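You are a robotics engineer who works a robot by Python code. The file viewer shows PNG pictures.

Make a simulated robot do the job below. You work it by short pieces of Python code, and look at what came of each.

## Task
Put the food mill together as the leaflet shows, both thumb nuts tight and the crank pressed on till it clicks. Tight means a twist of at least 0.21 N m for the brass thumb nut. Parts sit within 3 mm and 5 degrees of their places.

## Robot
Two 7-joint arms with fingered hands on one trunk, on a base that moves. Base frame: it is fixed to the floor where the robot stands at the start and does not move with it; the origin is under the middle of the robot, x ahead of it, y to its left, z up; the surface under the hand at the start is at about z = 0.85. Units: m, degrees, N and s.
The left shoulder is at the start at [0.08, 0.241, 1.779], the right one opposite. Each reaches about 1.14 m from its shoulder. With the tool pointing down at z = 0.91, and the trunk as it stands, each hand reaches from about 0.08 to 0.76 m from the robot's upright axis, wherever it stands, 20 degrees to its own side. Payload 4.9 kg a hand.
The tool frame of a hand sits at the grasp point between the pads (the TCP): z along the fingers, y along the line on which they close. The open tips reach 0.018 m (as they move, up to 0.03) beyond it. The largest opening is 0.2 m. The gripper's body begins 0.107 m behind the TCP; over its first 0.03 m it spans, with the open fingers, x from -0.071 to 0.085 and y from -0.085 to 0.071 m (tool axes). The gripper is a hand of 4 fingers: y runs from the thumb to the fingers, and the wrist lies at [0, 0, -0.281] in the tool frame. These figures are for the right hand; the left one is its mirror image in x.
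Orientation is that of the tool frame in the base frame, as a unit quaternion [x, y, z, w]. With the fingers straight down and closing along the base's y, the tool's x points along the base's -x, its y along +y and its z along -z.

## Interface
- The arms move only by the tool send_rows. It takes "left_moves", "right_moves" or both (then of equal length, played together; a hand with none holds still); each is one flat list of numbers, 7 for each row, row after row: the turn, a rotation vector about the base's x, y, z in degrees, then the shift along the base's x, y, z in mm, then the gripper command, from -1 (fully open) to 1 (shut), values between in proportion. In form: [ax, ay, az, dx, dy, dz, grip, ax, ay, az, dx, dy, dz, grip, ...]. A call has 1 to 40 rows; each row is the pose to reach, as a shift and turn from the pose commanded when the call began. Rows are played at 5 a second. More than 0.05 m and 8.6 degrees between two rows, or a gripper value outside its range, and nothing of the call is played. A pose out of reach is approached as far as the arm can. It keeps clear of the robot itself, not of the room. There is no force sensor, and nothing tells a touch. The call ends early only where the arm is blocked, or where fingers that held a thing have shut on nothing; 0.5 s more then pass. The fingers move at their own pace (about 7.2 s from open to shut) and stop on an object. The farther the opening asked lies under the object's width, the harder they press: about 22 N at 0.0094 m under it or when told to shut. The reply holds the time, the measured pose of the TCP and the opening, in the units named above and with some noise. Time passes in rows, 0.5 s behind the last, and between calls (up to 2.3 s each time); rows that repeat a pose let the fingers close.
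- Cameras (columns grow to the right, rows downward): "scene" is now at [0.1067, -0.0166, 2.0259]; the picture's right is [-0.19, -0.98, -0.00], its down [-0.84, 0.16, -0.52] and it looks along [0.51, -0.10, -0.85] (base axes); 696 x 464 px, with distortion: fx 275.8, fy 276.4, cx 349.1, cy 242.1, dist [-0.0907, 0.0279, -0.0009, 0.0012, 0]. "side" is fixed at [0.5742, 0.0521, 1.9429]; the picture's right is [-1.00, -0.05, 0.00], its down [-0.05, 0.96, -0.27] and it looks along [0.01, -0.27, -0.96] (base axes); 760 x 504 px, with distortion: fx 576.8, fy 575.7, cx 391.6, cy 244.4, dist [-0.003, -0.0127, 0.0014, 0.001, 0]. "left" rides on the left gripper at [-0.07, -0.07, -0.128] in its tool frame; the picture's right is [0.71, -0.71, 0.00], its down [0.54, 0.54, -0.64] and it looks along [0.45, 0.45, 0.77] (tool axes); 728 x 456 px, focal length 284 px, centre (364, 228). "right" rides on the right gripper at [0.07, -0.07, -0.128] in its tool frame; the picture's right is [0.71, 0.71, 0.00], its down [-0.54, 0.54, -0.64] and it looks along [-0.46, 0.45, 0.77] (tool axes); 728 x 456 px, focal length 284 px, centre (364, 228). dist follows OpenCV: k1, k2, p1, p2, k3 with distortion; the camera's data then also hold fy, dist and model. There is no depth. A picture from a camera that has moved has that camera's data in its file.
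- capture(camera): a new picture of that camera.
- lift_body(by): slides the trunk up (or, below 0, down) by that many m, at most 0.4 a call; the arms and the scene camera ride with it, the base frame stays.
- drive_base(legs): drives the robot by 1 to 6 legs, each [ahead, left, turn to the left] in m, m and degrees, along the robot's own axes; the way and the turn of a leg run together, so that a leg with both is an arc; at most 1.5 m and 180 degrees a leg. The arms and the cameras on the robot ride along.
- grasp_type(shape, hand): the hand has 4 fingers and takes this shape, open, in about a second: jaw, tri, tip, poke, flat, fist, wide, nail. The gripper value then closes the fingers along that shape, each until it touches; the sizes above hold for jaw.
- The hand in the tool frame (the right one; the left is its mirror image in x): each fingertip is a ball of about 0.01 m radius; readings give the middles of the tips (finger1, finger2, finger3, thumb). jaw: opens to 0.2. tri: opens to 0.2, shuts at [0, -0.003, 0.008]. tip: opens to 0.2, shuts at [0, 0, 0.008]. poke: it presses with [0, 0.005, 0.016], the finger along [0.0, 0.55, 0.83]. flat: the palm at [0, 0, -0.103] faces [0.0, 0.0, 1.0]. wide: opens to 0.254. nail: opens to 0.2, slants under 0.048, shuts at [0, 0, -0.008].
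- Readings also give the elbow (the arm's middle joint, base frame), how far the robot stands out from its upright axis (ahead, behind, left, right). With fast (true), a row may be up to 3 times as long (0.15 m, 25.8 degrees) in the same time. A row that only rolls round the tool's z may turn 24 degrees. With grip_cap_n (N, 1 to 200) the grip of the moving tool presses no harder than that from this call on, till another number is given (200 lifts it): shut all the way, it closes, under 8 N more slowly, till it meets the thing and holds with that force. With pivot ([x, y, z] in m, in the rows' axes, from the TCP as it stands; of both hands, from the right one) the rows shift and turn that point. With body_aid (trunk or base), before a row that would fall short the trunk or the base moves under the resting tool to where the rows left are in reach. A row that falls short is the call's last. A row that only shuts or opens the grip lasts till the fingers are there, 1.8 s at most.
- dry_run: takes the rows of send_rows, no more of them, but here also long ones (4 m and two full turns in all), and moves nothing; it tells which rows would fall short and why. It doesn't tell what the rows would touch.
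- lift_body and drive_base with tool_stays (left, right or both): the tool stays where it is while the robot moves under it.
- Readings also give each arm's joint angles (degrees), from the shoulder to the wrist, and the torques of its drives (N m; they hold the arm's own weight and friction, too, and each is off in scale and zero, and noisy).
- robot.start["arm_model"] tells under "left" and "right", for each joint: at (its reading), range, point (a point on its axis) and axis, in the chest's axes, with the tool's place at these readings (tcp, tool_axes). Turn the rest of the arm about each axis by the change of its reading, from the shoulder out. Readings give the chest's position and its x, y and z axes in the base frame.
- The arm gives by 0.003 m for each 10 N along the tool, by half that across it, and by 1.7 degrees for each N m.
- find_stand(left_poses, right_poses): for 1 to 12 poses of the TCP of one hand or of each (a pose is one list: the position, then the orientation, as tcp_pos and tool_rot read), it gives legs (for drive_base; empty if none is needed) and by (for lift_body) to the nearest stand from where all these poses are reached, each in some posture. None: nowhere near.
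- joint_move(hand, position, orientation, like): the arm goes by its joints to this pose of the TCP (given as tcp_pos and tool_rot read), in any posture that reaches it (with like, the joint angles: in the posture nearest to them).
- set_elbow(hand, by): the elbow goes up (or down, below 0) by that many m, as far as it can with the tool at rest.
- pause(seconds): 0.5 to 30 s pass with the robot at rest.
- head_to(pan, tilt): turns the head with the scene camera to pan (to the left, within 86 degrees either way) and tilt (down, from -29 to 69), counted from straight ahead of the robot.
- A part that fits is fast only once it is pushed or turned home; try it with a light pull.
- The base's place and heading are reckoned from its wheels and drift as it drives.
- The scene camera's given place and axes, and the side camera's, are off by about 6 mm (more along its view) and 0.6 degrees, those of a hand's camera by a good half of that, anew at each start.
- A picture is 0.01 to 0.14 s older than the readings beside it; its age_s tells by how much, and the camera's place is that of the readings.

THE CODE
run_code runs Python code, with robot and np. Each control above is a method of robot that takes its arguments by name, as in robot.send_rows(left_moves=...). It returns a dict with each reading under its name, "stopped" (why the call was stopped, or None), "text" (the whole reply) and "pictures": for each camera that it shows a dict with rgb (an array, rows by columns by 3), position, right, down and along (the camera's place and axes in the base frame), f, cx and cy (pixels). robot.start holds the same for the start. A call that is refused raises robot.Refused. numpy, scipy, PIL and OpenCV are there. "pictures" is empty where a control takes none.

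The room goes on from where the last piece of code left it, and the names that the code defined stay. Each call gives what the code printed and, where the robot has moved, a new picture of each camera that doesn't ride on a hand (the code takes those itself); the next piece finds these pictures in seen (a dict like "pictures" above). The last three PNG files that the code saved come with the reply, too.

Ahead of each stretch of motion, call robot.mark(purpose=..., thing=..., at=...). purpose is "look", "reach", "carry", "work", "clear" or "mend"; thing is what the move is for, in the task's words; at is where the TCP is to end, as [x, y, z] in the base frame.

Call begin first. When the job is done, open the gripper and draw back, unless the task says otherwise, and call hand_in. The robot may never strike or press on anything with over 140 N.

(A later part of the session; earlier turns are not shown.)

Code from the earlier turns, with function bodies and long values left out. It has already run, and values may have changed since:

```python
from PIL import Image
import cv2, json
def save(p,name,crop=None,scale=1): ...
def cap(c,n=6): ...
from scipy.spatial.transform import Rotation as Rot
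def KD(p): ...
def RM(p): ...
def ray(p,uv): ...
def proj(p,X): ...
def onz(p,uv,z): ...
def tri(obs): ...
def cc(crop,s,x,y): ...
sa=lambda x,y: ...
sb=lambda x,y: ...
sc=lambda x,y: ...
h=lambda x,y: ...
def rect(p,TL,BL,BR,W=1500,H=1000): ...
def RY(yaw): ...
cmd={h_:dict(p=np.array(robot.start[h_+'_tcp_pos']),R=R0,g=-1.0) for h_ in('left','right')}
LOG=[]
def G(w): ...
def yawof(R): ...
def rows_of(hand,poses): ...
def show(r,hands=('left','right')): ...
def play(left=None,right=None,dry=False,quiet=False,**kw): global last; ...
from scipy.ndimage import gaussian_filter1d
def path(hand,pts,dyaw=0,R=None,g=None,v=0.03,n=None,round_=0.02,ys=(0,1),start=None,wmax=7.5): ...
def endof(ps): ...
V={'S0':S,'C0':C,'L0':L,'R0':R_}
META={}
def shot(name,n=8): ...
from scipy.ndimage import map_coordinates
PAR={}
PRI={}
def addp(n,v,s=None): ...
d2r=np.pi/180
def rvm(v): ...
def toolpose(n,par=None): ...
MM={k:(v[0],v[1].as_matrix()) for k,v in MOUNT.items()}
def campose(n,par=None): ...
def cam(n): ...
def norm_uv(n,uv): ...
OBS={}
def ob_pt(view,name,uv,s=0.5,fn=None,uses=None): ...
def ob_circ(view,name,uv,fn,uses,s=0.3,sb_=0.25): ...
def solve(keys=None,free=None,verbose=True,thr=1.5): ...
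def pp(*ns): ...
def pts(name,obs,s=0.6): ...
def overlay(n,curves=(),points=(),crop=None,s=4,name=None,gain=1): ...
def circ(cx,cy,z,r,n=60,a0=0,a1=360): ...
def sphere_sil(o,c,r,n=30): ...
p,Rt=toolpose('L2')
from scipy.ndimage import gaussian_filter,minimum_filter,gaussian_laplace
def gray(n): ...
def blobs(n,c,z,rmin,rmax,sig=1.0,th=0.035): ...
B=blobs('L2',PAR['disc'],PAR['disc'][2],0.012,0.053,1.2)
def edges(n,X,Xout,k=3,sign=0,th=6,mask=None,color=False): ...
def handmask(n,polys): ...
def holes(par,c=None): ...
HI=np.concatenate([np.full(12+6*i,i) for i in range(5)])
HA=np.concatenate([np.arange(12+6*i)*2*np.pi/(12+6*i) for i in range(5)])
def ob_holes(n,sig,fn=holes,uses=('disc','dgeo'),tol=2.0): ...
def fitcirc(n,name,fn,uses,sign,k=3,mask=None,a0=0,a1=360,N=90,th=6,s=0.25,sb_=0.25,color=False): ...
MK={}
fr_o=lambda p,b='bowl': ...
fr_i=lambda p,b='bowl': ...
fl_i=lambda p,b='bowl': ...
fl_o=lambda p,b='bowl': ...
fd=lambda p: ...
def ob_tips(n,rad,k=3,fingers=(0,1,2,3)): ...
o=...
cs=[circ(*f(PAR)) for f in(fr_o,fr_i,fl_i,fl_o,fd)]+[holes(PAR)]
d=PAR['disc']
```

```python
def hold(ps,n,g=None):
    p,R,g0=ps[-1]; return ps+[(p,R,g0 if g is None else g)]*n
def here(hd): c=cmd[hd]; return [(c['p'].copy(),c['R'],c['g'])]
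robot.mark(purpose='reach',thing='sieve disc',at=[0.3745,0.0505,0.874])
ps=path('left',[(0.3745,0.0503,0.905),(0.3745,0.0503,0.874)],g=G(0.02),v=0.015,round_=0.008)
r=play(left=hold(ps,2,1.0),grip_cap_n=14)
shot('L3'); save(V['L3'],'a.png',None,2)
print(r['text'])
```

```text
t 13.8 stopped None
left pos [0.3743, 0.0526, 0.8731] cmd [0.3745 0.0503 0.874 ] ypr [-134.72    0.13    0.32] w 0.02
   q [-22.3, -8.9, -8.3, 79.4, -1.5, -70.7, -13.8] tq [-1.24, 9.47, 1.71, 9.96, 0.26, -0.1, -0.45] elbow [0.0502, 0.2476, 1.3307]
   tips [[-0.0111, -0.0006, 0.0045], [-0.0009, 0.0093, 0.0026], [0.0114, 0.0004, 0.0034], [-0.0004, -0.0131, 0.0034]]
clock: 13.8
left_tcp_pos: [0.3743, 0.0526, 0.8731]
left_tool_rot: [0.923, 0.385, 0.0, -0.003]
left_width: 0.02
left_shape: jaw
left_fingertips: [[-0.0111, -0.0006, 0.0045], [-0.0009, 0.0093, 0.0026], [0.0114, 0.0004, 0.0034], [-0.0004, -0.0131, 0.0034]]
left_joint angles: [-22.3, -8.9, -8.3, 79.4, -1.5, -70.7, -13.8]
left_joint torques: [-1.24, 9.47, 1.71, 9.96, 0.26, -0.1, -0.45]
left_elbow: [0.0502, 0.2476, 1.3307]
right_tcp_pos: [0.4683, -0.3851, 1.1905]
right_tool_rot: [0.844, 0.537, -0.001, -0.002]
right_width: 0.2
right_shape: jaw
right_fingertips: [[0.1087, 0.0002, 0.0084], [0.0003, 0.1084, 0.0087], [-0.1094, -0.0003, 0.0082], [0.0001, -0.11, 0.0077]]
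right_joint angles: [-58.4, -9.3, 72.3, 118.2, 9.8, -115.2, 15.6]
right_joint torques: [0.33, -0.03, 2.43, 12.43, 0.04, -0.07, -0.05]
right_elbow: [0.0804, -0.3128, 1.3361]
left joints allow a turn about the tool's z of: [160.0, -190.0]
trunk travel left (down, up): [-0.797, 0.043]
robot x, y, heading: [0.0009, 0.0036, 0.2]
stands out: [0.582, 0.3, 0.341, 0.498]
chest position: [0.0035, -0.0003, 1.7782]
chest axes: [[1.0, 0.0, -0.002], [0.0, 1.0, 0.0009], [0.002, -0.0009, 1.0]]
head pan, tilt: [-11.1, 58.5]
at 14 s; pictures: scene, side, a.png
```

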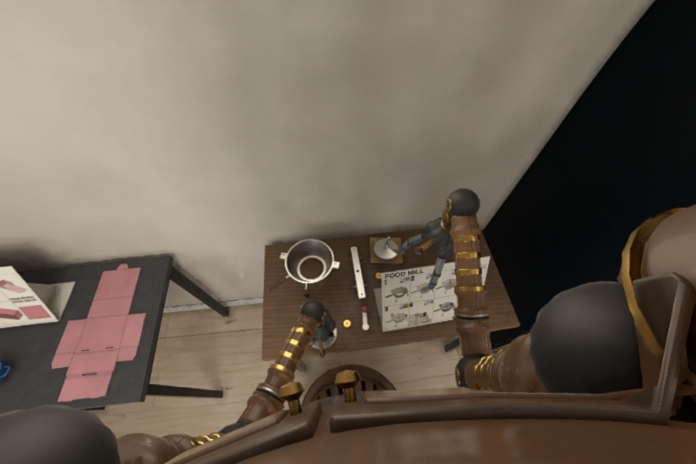

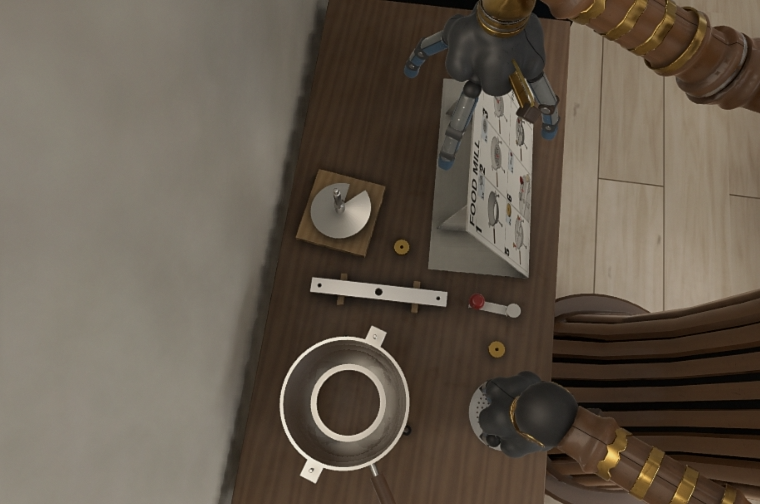

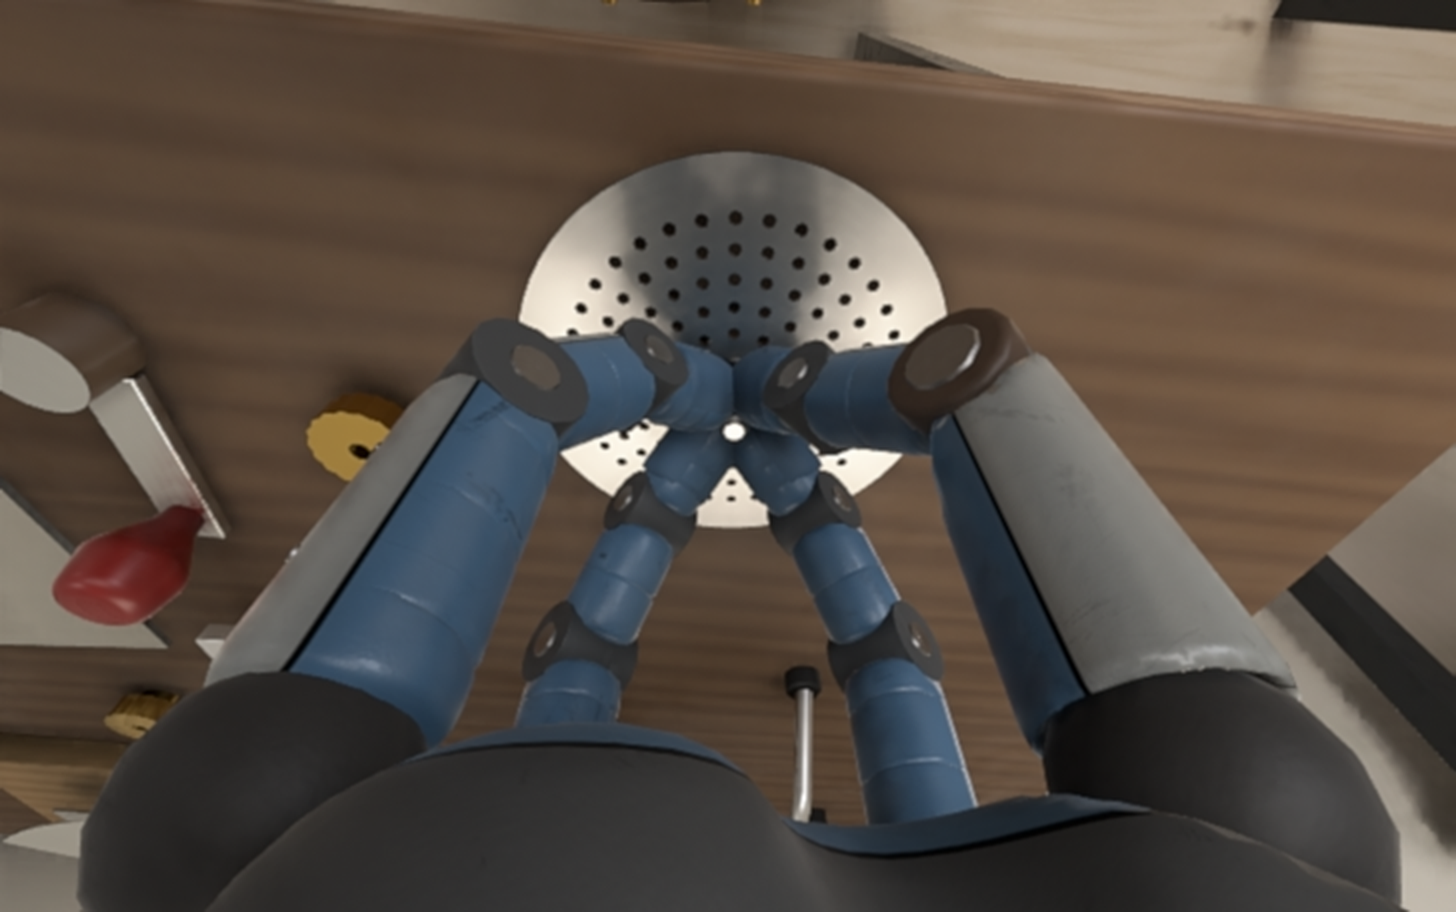

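```python
def disc_pose(n,guess,name=None):
    name=name or 'disc'+n; addp(name,list(guess)+[0,0,0])
    def fn(par):
        e=par[name]; return holes(par,np.zeros(3))@rvm(e[3:]).T+e[:3]
    for _ in range(2):
        ob_holes(n,1.4,fn,(name,'dgeo'),tol=4); solve([(n,'holes')],[name],False)
    p,Rt=toolpose(n); print(n,'disc',PAR[name][:3],np.degrees(PAR[name][3:]).round(2),'rel TCP',PAR[name][:3]-p)
disc_pose('L3',PAR['disc']+[0,0,0.002])
robot.mark(purpose='carry',thing='sieve disc',at=[0.652,0.046,0.929])
r=play(left=path('left',[(0.3745,0.0503,0.90),(0.385,0.050,0.94)],v=0.012,round_=0.01))
shot('L4'); save(V['L4'],'a.png',None,2)
disc_pose('L4',np.array(r['left_tcp_pos'])+PAR['discL3'][:3]-toolpose('L3')[0])
```

```text
numpy/_core/fromnumeric.py:3860: RuntimeWarning: Mean of empty slice.
  return _methods._mean(a, axis=axis, dtype=dtype,
numpy/_core/_methods.py:136: RuntimeWarning: invalid value encountered in divide
  ret = um.true_divide(
Traceback (most recent call last):
  File "code15", line 9, in <module>
    disc_pose('L3',PAR['disc']+[0,0,0.002])
    ~~~~~~~~~^^^^^^^^^^^^^^^^^^^^^^^^^^^^^^
  File "code15", line 7, in disc_pose
    ob_holes(n,1.4,fn,(name,'dgeo'),tol=4); solve([(n,'holes')],[name],False)
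    ~~~~~~~~^^^^^^^^^^^^^^^^^^^^^^^^^^^^^^
  File "code13", line 12, in ob_holes
    j=j[ok]; x=norm_uv(n,B[ok,:2]); f=V[n]['f']; s=0.15*np.sqrt(max(len(j)/10,1)); print(n,'holes',len(j),sh)
               ~~~~~~~^^^^^^^^^^^^
  File "code10", line 38, in norm_uv
    K,D=KD(V[n]); x=cv2.undistortPoints(np.array(uv,float).reshape(-1,1,2),K,D).reshape(-1,2); return np.c_[x,np.ones(len(x))]
                    ~~~~~~~~~~~~~~~~~~~^^^^^^^^^^^^^^^^^^^^^^^^^^^^^^^^^^^^^^^^
cv2.error: OpenCV(4.12.0) /io/opencv/modules/calib3d/src/undistort.dispatch.cpp:347: error: (-215:Assertion failed) CV_IS_MAT(_src) && CV_IS_MAT(_dst) && (_src->rows == 1 || _src->cols == 1) && (_dst->rows == 1 || _dst->cols == 1) && _src->cols + _src->rows - 1 == _dst->rows + _dst->cols - 1 && (CV_MAT_TYPE(_src->type) == CV_32FC2 || CV_MAT_TYPE(_src->type) == CV_64FC2) && (CV_MAT_TYPE(_dst->type) == CV_32FC2 || CV_MAT_TYPE(_dst->type) == CV_64FC2) in function 'cvUndistortPointsInternal'
at 14 s; pictures: none, as the robot has not moved
```

```python
def blobs(n,c,z,rmin,rmax,sig=1.0,th=0.06):
    g=np.log(gray(n)+10); Lp=gaussian_laplace(g,sig)*sig**2; m=(Lp==-minimum_filter(-Lp,5))&(Lp>th); p=cam(n)
    gxx=gaussian_filter(g,sig,order=(0,2));gyy=gaussian_filter(g,sig,order=(2,0));gxy=gaussian_filter(g,sig,order=(1,1))
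    m&=(gxx*gyy-gxy**2)>0.2*(gxx+gyy)**2
    uv=proj(p,circ(c[0],c[1],z,rmax)); out=[]
    for y,x in zip(*np.nonzero(m)):
        if not(max(uv[:,0].min(),2)<x<min(uv[:,0].max(),g.shape[1]-3) and max(uv[:,1].min(),2)<y<min(uv[:,1].max(),g.shape[0]-3)): continue
        dx=0.5*(Lp[y,x-1]-Lp[y,x+1])/(Lp[y,x-1]-2*Lp[y,x]+Lp[y,x+1]);dy=0.5*(Lp[y-1,x]-Lp[y+1,x])/(Lp[y-1,x]-2*Lp[y,x]+Lp[y+1,x])
        X=onz(p,(x+dx,y+dy),z); rr=np.hypot(*(X[:2]-c[:2]))
        if rmin<rr<rmax: out.append((x+dx,y+dy,rr,np.degrees(np.arctan2(X[1]-c[1],X[0]-c[0]))))
    return np.array(out)
overlay('L3',[holes(PAR),circ(*fd(PAR))],[PAR['disc']+[0,0,0.024]],(250,65,490,275),5,'a.png')
def disc_pose(n,guess,name=None):
    name=name or 'disc'+n; addp(name,list(guess)+[0,0,0])
    def fn(par):
        e=par[name]; return holes(par,np.zeros(3))@rvm(e[3:]).T+e[:3]
    for _ in range(2):
        ob_holes(n,1.8,fn,(name,'dgeo'),tol=6); solve([(n,'holes')],[name],False)
    p,Rt=toolpose(n); print(n,'disc',PAR[name][:3],np.degrees(PAR[name][3:]).round(2),'rel TCP',PAR[name][:3]-p)
disc_pose('L3',PAR['disc']+[0,0,0.002])
```

```text
L3 holes 18 [ 2.2698 -1.4111]
L3 holes 50 [0.0004 0.0768]
L3 disc [0.3744 0.0533 0.8513] [-0.03  0.19  1.39] rel TCP [ 0.0001  0.0007 -0.0218]
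at 14 s; pictures: a.png
```

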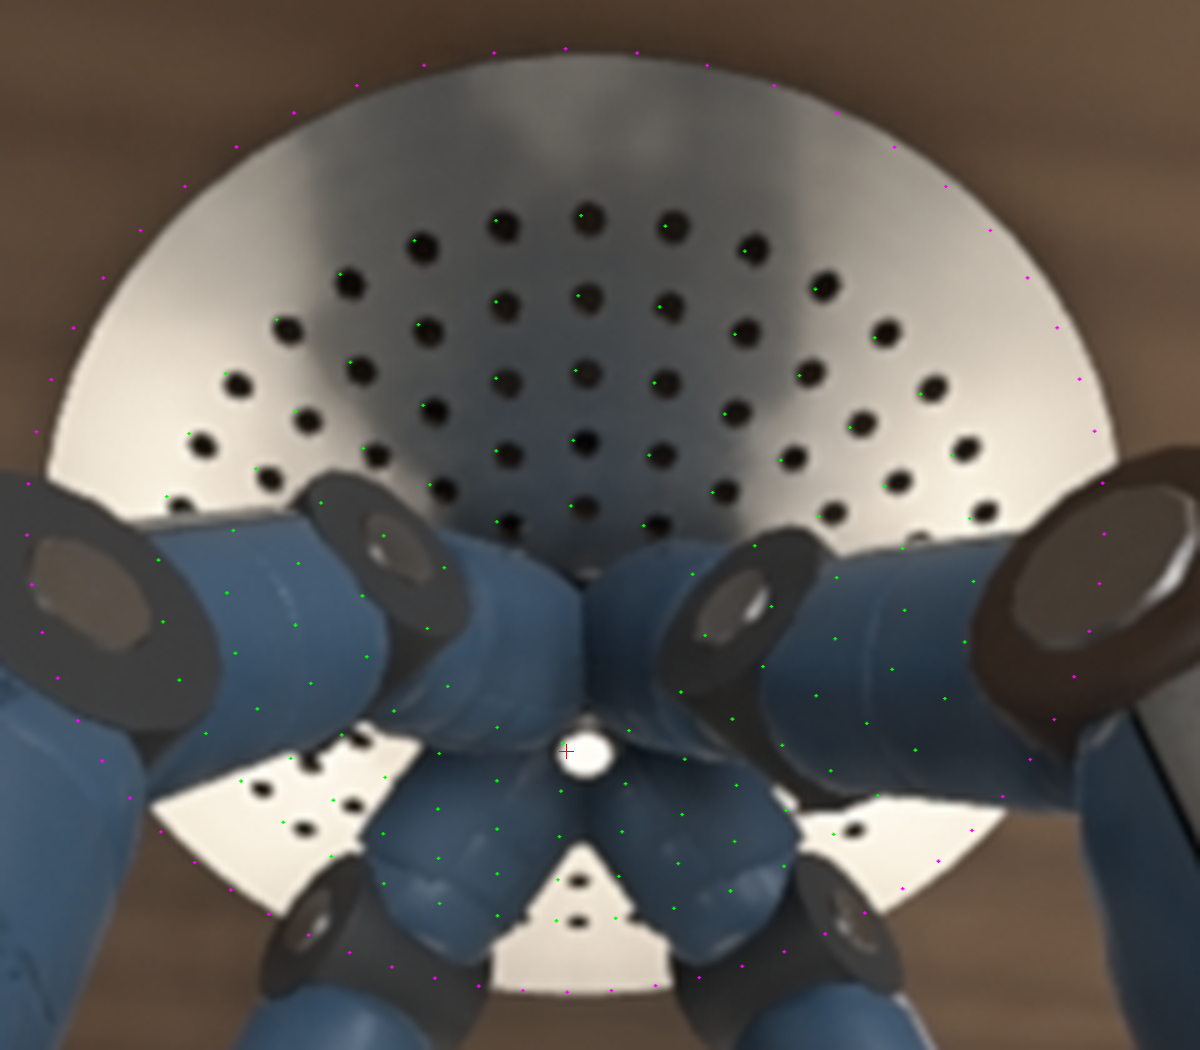

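```python
robot.mark(purpose='carry',thing='sieve disc',at=[0.652,0.046,0.929])
r=play(left=path('left',[(0.3745,0.0503,0.90),(0.382,0.050,0.925)],v=0.010,round_=0.008))
shot('L4'); save(V['L4'],'a.png',None,2)
disc_pose('L4',np.array(r['left_tcp_pos'])+PAR['discL3'][:3]-toolpose('L3')[0])
```

```text
t 15.5 stopped None
left pos [0.3822, 0.0511, 0.9256] cmd [0.382 0.05  0.925] ypr [-134.72   -0.02    0.26] w 0.0198
   q [-22.1, -10.6, -8.1, 88.6, -1.6, -78.2, -14.4] tq [-1.05, 9.7, 2.2, 10.71, 0.29, -0.1, -0.35] elbow [0.0398, 0.2506, 1.3318]
   tips [[-0.0111, -0.0006, 0.0045], [-0.0009, 0.0093, 0.0026], [0.0114, 0.0004, 0.0034], [-0.0004, -0.0131, 0.0034]]
L4 holes 14 [-1.8357  1.3014]
L4 holes 22 [0.0095 0.0605]
L4 disc [0.3824 0.0514 0.9046] [0.72 0.76 1.26] rel TCP [ 0.0002  0.0003 -0.021 ]
at 16 s; pictures: scene, side, a.png
```

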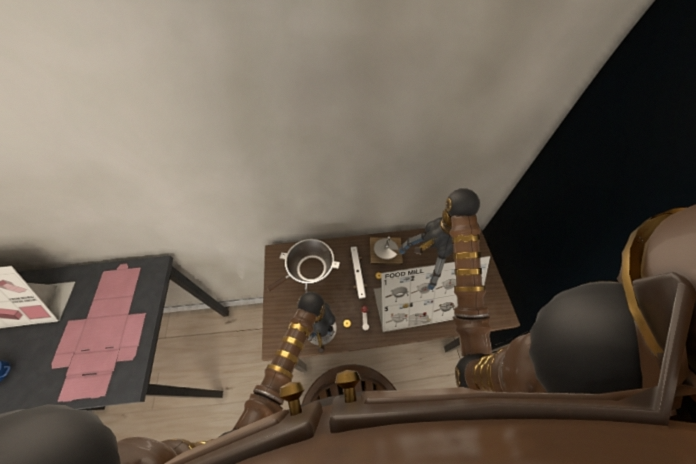

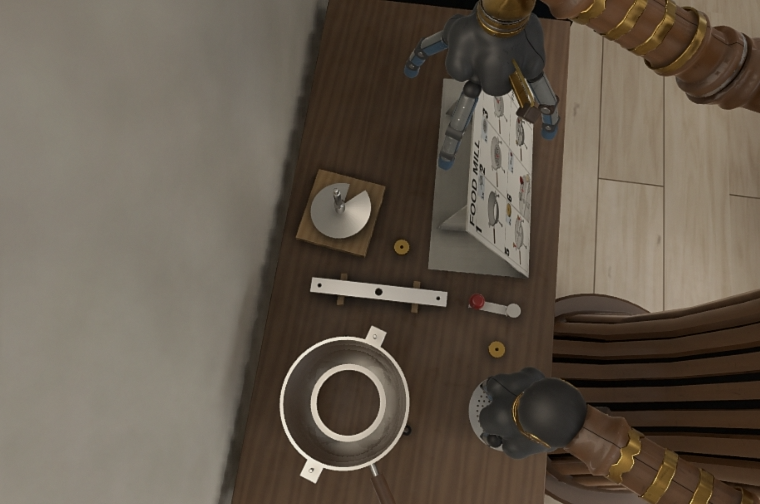

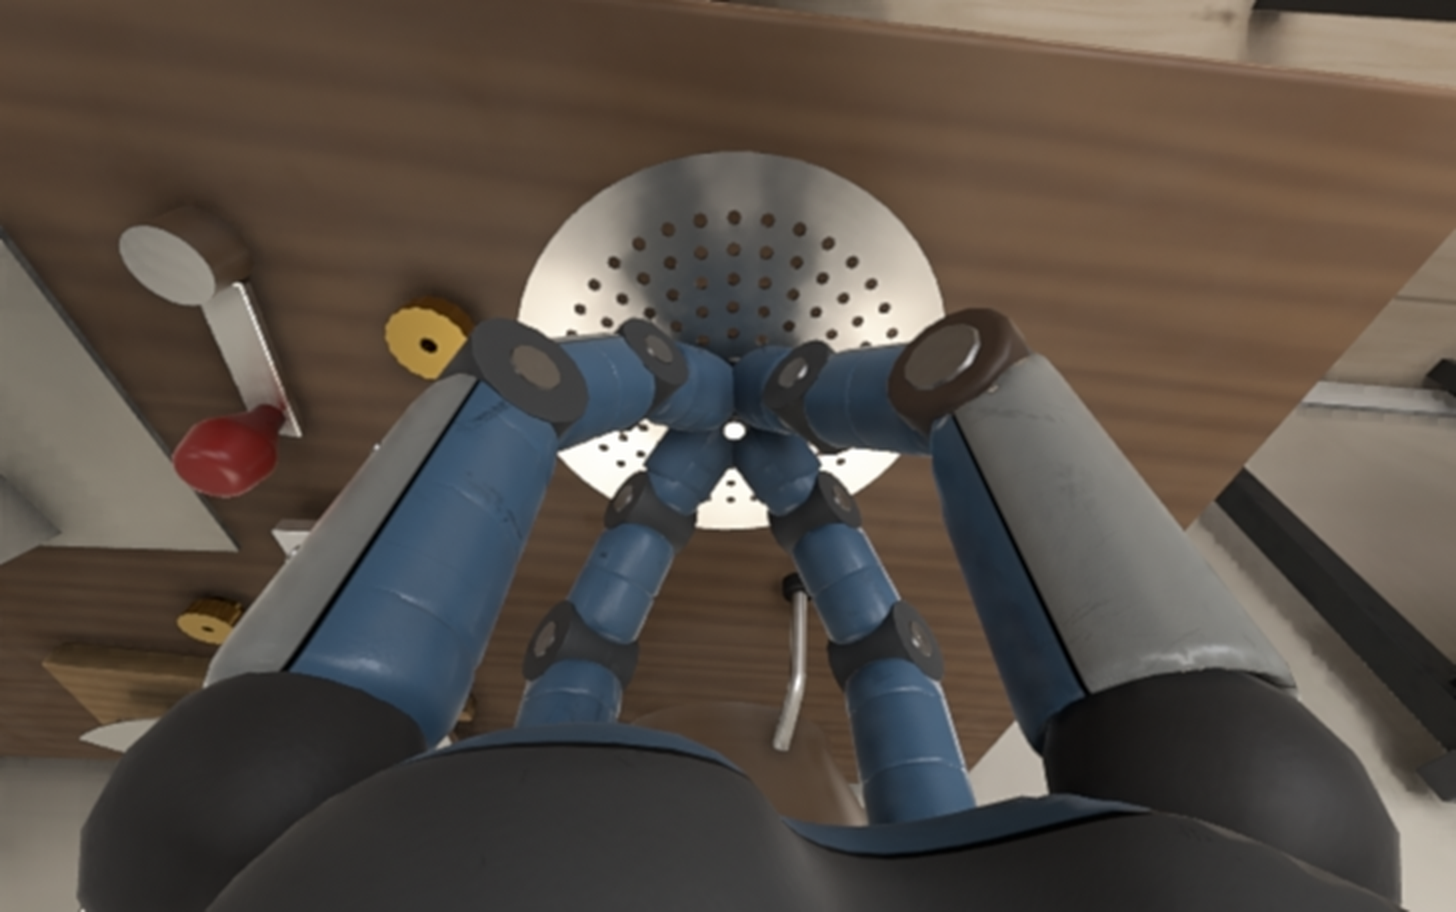

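```python
ps=path('left',[(0.44,0.049,1.045),(0.55,0.047,1.068),(0.649,0.046,1.062)],dyaw=-22,v=0.028,round_=0.03)
play(left=ps+path('left',[(0.652,0.046,0.925)],start=endof(ps)),dry=True)
r=play(left=ps)
shot('L5');shot('S5'); save(V['L5'],'a.png',None,2)
overlay('L5',[circ(*f(PAR)) for f in(fr_o,fr_i,fl_i,fl_o)],[],(170,20,560,280),3.8,'b.png');
```

```text
22 rows: every row is in reach
left fingertips at the last pose, as now bent (base frame): [[0.641, 0.043, 0.921], [0.655, 0.038, 0.922], [0.662, 0.051, 0.922], [0.646, 0.059, 0.921]]
t 19.4 stopped None
left pos [0.6496, 0.0485, 1.0618] cmd [0.649 0.046 1.062] ypr [-157.04   -0.09    0.14] w 0.0199
   q [-16.3, 18.8, -3.4, 73.7, 1.0, -92.2, -47.4] tq [-1.01, 26.67, 2.58, 11.15, 0.09, 0.03, -0.24] elbow [0.2558, 0.1875, 1.3686]
   tips [[-0.0111, -0.0006, 0.0045], [-0.0009, 0.0093, 0.0026], [0.0114, 0.0004, 0.0034], [-0.0002, -0.0122, 0.0043]]
at 19 s; pictures: scene, side, a.png, b.png
```

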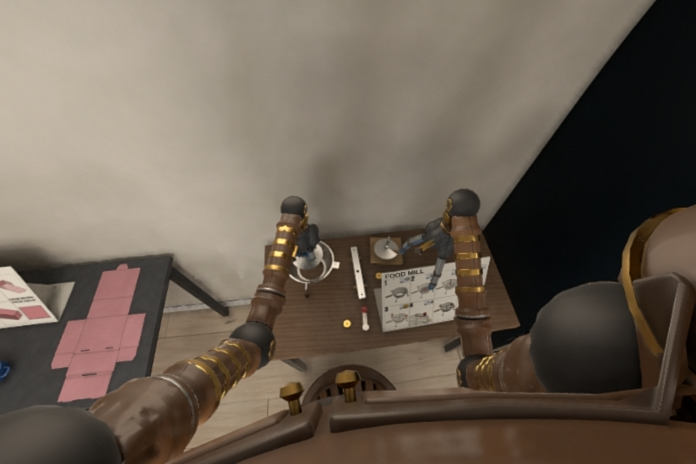

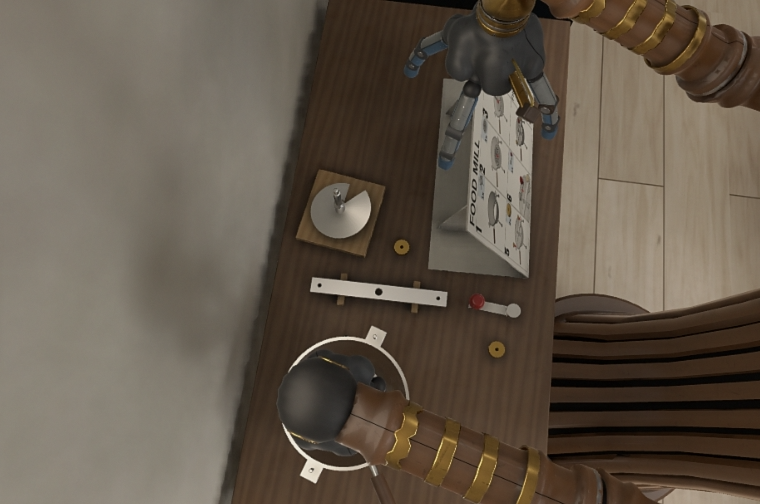

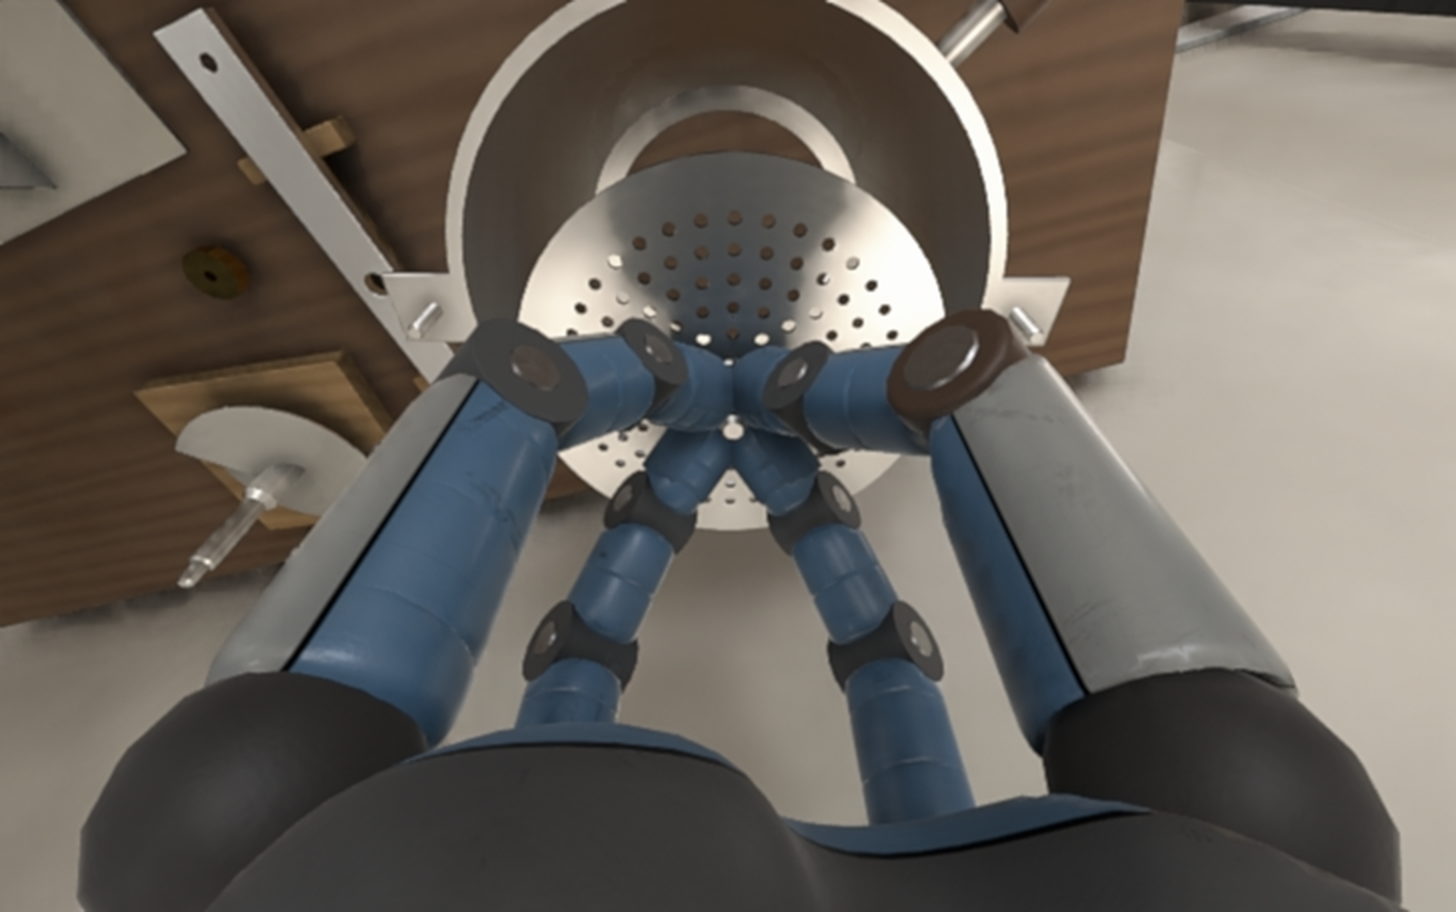

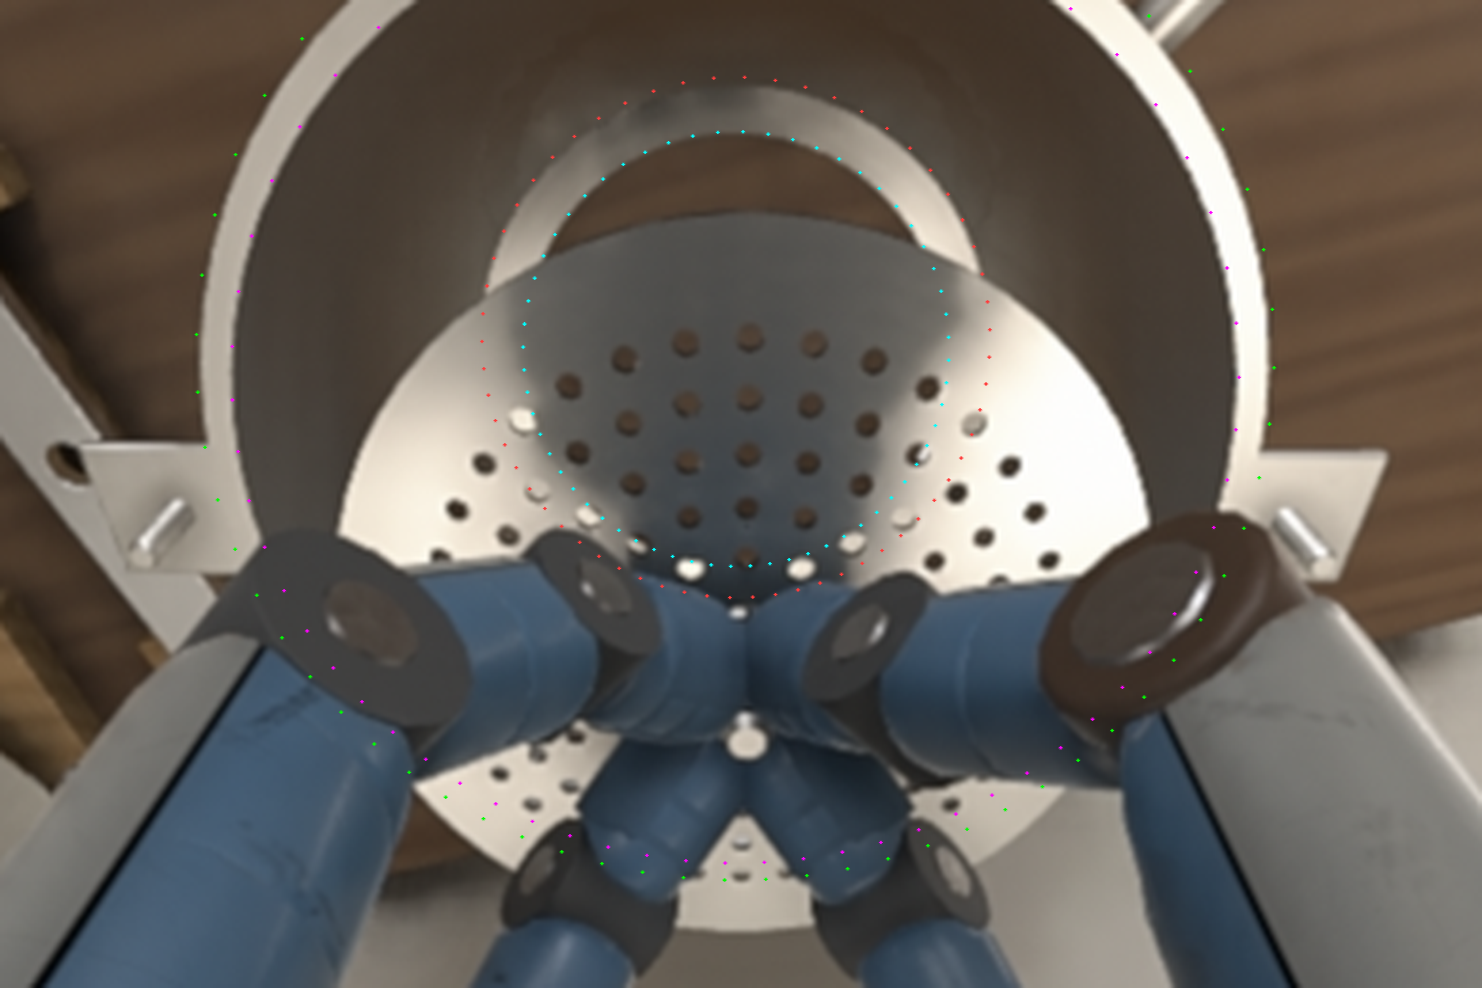

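```python
MK['L5']=handmask('L5',[[(200,680),(470,325),(520,310),(560,215),(650,160),(740,148),(850,175),(920,240),(945,305),(1000,305),(1300,680),(1300,912),(200,912)]])
n='L5'
print(fitcirc(n,'rimo',fr_o,['bowl','bgeo'],-1,3,MK.get(n),th=12,sb_=0.5),fitcirc(n,'rimi',fr_i,['bowl','bgeo'],1,3,MK.get(n),th=12,sb_=0.5),fitcirc(n,'ledi',fl_i,['bowl','bgeo'],1,3,MK.get(n)))
c5=lambda x,y:cc((170,20),3.8,x,y)
pts('lugR2',{'L5':c5(80,444)}); pts('lugL2',{'L5':c5(1388,455)}); pts('lugL1',{'L5':c5(1336,581)})
pts('brN',{'L5':h(208,63)}); pts('nutF',{'L5':h(210,276),'L4':h(208,628)}); pts('nutN',{'L4':h(428,345),'L3':h(361,451)})
pts('hub',{'L4':h(167,267)},1); pts('blk2',{'L5':h(133,394)},1)
solve(); pp('mL','mR','mS','disc','dgeo','bowl','bgeo','vL5','lugR1','lugR2','lugL1','lugL2','nutN','nutF','brN','brC','brF','hub')
save(V['L5'],'a.png',(60,170,200,310),9)
save(np.hstack([overlay('L5',[],[],(180,125,240,185),12),overlay('L5',[],[],(485,125,545,185),12)]),'b.png')
```

```text
23 35 26
rms 0.41 it 3
  high ('S0', 'blk3') [-1.  2.]
  high trL1 [1.9]
  high trL2 [2.9]
mL [ 0.0006  0.0019  0.0046 -0.0009 -0.0028  0.0035] +- [0.2 0.3 0.4 1.  1.  0.8]
mR [0.0048 0.0002 0.0016 0.0028 0.0083 0.0044] +- [0.3 0.3 0.4 1.2 1.2 0.8]
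mS [-0.0019  0.0054  0.0088  0.0017  0.0006  0.0037] +- [1.7 1.7 1.1 1.6 1.6 1.1]
disc [0.3744 0.0513 0.851 ] +- [0.3 0.3 0.6]
dgeo [ 0.017   0.008  -0.0312  0.0639] +- [0.  0.  1.2 0.2]
bowl [0.6521 0.0461 0.9846] +- [0.3 0.2 0.5]
bgeo [0.1031 0.0973 0.0547 0.0648 0.0798] +- [0.2 0.2 0.2 0.2 0.4]
vL5 [-0.0004  0.0002  0.0002  0.0008 -0.0007  0.0008] +- [0.3 0.3 0.3 1.1 1.3 1.2]
lugR1 [ 0.6156 -0.0767  0.9837] +- [0.9 0.9 1.5]
lugR2 [ 0.5901 -0.0655  0.9838] +- [0.4 0.6 0.9]
lugL1 [0.7141 0.1585 0.9839] +- [0.6 0.5 1.2]
lugL2 [0.6881 0.1689 0.9849] +- [0.6 0.6 1.2]
nutN [ 0.3894 -0.0594  0.8655] +- [0.5 0.5 0.8]
nutF [ 0.5705 -0.2464  0.865 ] +- [0.6 0.7 0.9]
brN [ 0.4987 -0.1491  0.8699] +- [0.7 1.4 2.4]
brC [ 0.6106 -0.1562  0.8713] +- [0.8 0.6 1.3]
brF [ 0.7222 -0.164   0.871 ] +- [0.9 0.6 1. ]
hub [ 0.3581 -0.1317  0.8698] +- [0.4 0.6 0.8]
at 19 s; pictures: a.png, b.png
```

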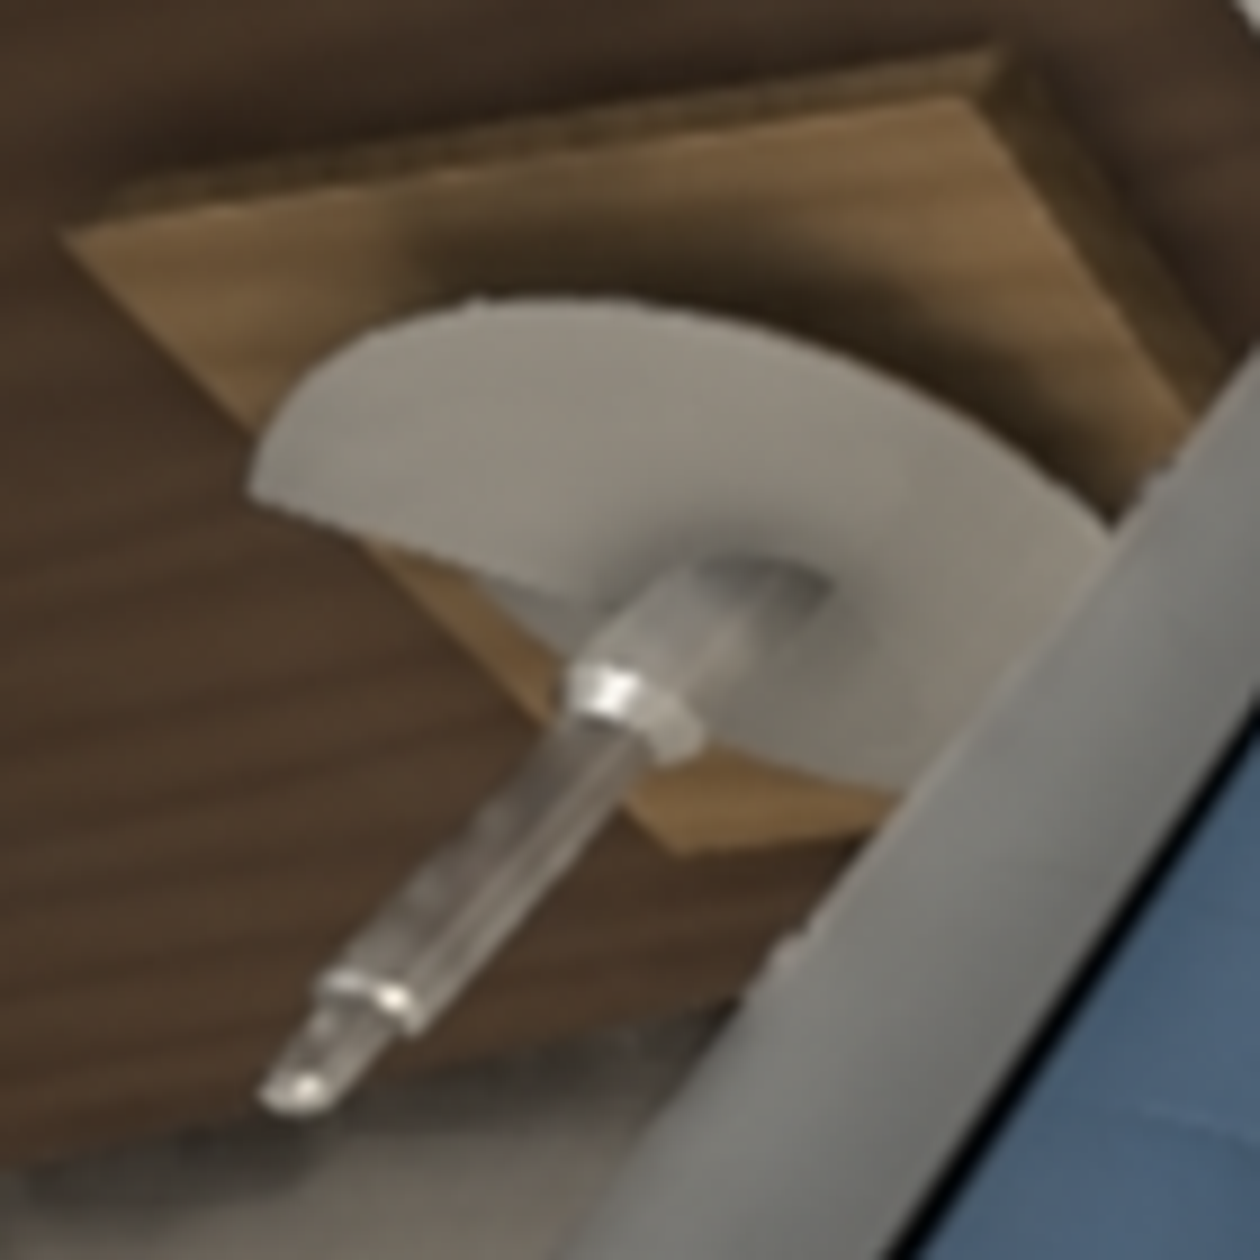

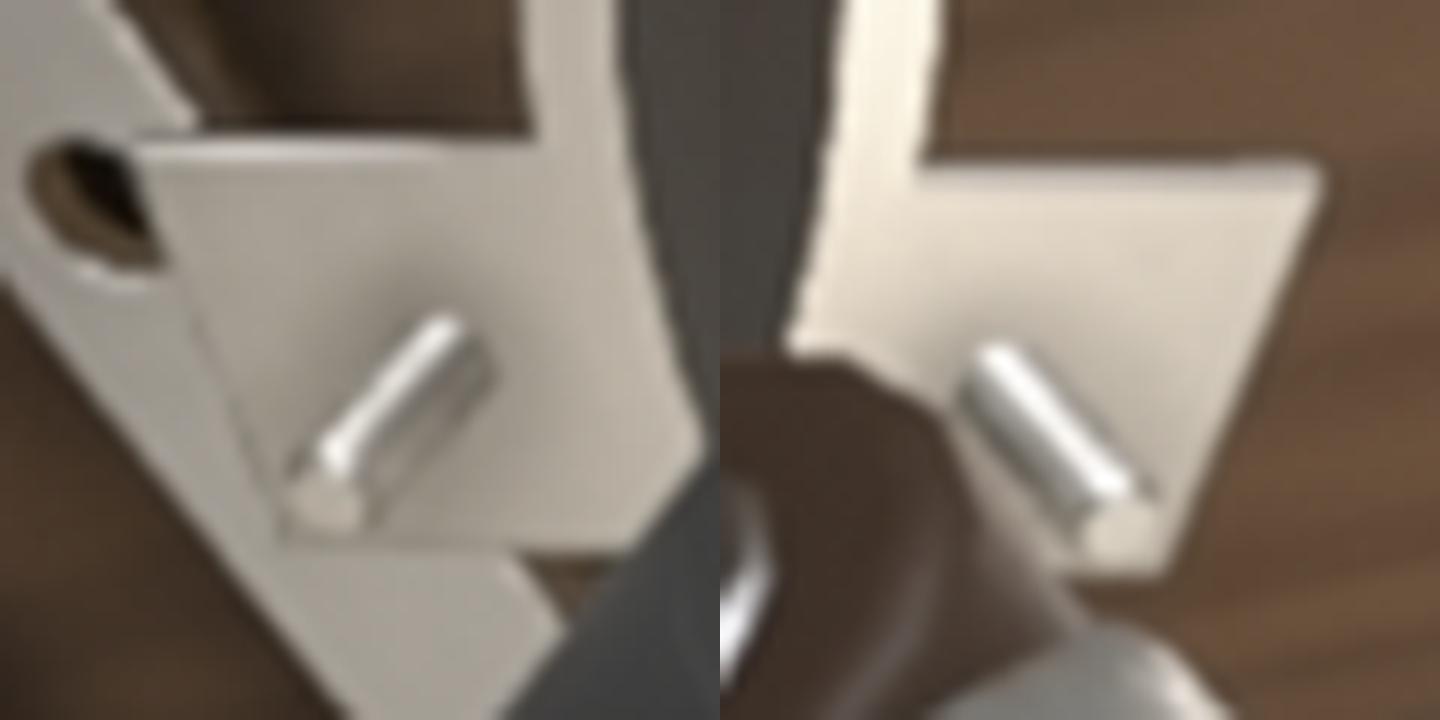

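```python
r=play(left=path('left',[(0.6518,0.0435,1.01),(0.6518,0.0435,0.940)],v=0.02,round_=0.01))
shot('L6')
overlay('L6',[circ(*f(PAR)) for f in(fr_o,fr_i,fl_i,fl_o)],[],None,2,'b.png');
def given_tcp(n):
    hd=META[n]['hand']; t=np.array([-0.07 if hd=='left' else 0.07,-0.07,-0.128]); Rt=RM(V[n]).T@MM[hd][1].T; return V[n]['position']-Rt@t
for n in META: print(n,'cmd',META[n]['cp'],'read-cmd',(np.array(META[n]['r'][META[n]['hand']+'_tcp_pos'])-META[n]['cp'])*1000,'cam-cmd',((given_tcp(n)-META[n]['cp'])*1000).round(1),'fit-cmd',((toolpose(n)[0]-META[n]['cp'])*1000).round(1))
```

```text
t 21.5 stopped None
left pos [0.6539, 0.0447, 0.9398] cmd [0.6518 0.0435 0.94  ] ypr [-157.04   -0.09    0.14] w 0.0173
   q [-16.9, 24.2, -3.9, 48.1, 1.6, -72.1, -47.0] tq [-0.57, 27.7, 3.04, 10.0, 0.24, -0.03, -0.5] elbow [0.2893, 0.1723, 1.3872]
   tips [[-0.0104, -0.0014, 0.0037], [0.0003, 0.0125, 0.0054], [0.0105, -0.0017, 0.0033], [0.0006, -0.0123, 0.0049]]
L0 cmd [0.6642 0.1316 1.2301] read-cmd [0. 0. 0.] cam-cmd [-0.5  0.9  0.3] fit-cmd [ 0.4 -0.4  0.1]
R0 cmd [ 0.4655 -0.3588  1.1759] read-cmd [0. 0. 0.] cam-cmd [ 1.2 -0.   1.9] fit-cmd [0.  0.2 0.3]
R1 cmd [ 0.47  -0.385  1.19 ] read-cmd [-1.8 -0.6  0.6] cam-cmd [-2.  -1.1  1.6] fit-cmd [-1.8 -0.4  0.6]
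L1 cmd [0.43 0.06 1.1 ] read-cmd [-0.7 -0.1  0.4] cam-cmd [ 0.6 -1.6 -0.4] fit-cmd [ 0.1 -0.7 -0. ]
L2 cmd [0.383 0.046 0.945] read-cmd [-0.5  1.7  0.5] cam-cmd [-1.   1.4  0.8] fit-cmd [-0.9  2.3  0.3]
L3 cmd [0.3745 0.0503 0.874 ] read-cmd [-0.2  2.3 -0.9] cam-cmd [-1.   1.9 -1.4] fit-cmd [-0.1  2.3 -0.8]
L4 cmd [0.382 0.05  0.925] read-cmd [0.2 1.1 0.6] cam-cmd [-0.1 -0.4  0.1] fit-cmd [-0.3  1.   0.6]
L5 cmd [0.649 0.046 1.062] read-cmd [ 0.6  2.5 -0.2] cam-cmd [ 0.5  2.7 -0.7] fit-cmd [0.2 2.7 0. ]
L6 cmd [0.6518 0.0435 0.94  ] read-cmd [ 2.1  1.2 -0.2] cam-cmd [-0.1  1.2 -0.6] fit-cmd [ 2.1  1.2 -0.2]
at 22 s; pictures: scene, side, b.png
```

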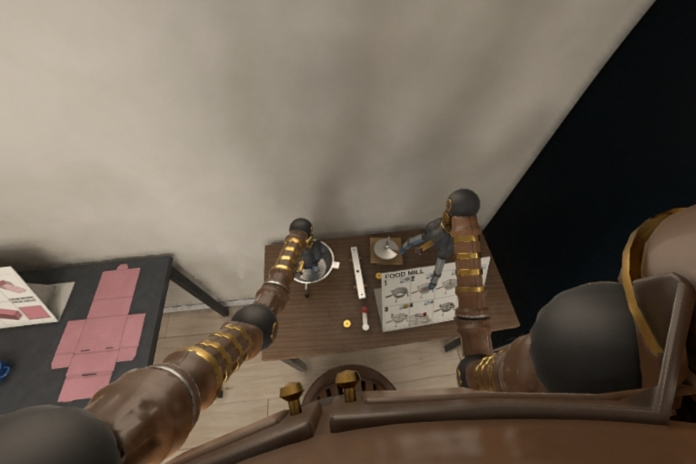

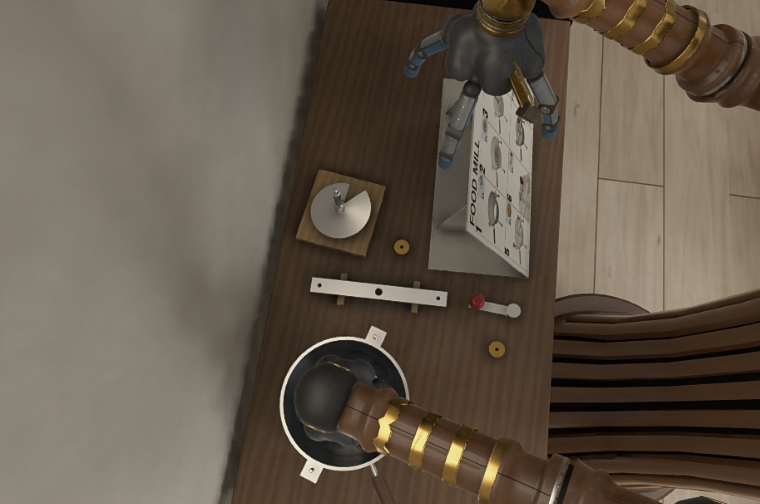

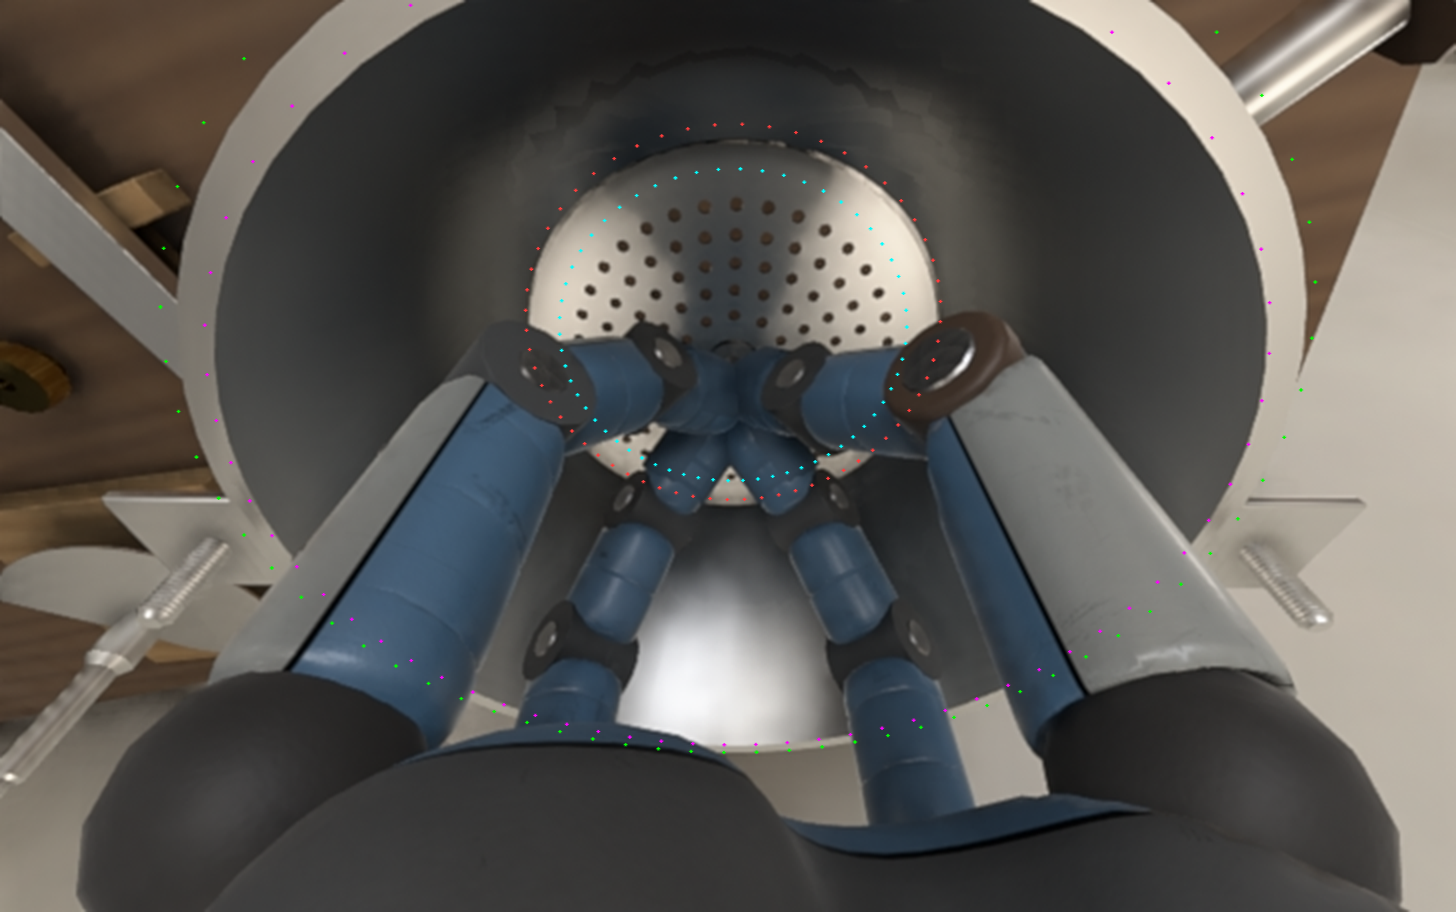

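```python
n='L6'
MK[n]=handmask(n,[[(200,680),(470,325),(520,310),(945,305),(1000,305),(1300,680),(1300,912),(1040,912),(1040,740),(930,470),(560,470),(440,740),(440,912),(200,912)],[(600,500),(700,500),(620,730),(700,740),(700,912),(500,912),(510,720)],[(770,500),(860,500),(975,800),(860,820)],[(100,485),(255,490),(290,590),(160,590)],[(1240,490),(1370,490),(1290,590),(1200,590)]])
toolpose(n); PRI['v'+n]=(np.zeros(6),np.array([.002]*3+[.15*d2r]*3)); PAR['v'+n][0]=-0.002
for k in(5,2):
    print(fitcirc(n,'rimo',fr_o,['bowl','bgeo'],-1,k,MK.get(n),th=4,sb_=0.7,N=180),fitcirc(n,'rimi',fr_i,['bowl','bgeo'],1,k,MK.get(n),th=6,sb_=0.7,N=180))
    solve([(n,'rimo'),(n,'rimi')],['v'+n]); pp('v'+n)
disc_pose('L6',[0.652,0.046,0.908]) if False else None
addp('discB',[0.652,0.046,0.908,0,0,np.radians(1.3-22+1)])
def fnB(par):
    e=par['discB']; return holes(par,np.zeros(3))@rvm(e[3:]).T+e[:3]
for _ in range(3):
    ob_holes(n,1.7,fnB,('discB','dgeo'),tol=5); solve([(n,'holes')],['discB'],False)
pp('discB')
overlay('L6',[circ(*f(PAR)) for f in(fr_o,fr_i,fl_o)]+[fnB(PAR)],[PAR['discB'][:3]+[0,0,.024]],(240,50,500,270),5,'b.png',gain=1.3);
```

```text
57 75
rms 1.19 it 4
vL6 [-0.002   0.0002  0.001   0.0019 -0.0027  0.    ] +- [0.  0.  0.2 0.9 1.3 2.6]
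56 20
rms 0.83 it 3
vL6 [-0.0021  0.0003  0.0005  0.0007 -0.004   0.    ] +- [0.  0.  0.2 0.9 1.2 2.6]
L6 holes 17 [0.2927 0.7775]
L6 holes 40 [0.0175 0.0277]
L6 holes 49 [ 0.0079 -0.1073]
discB [ 0.6526  0.0455  0.9064  0.0013  0.0176 -0.3702] +- [0.1 0.  0.2 3.5 4.5 1.5]
at 22 s; pictures: b.png
```

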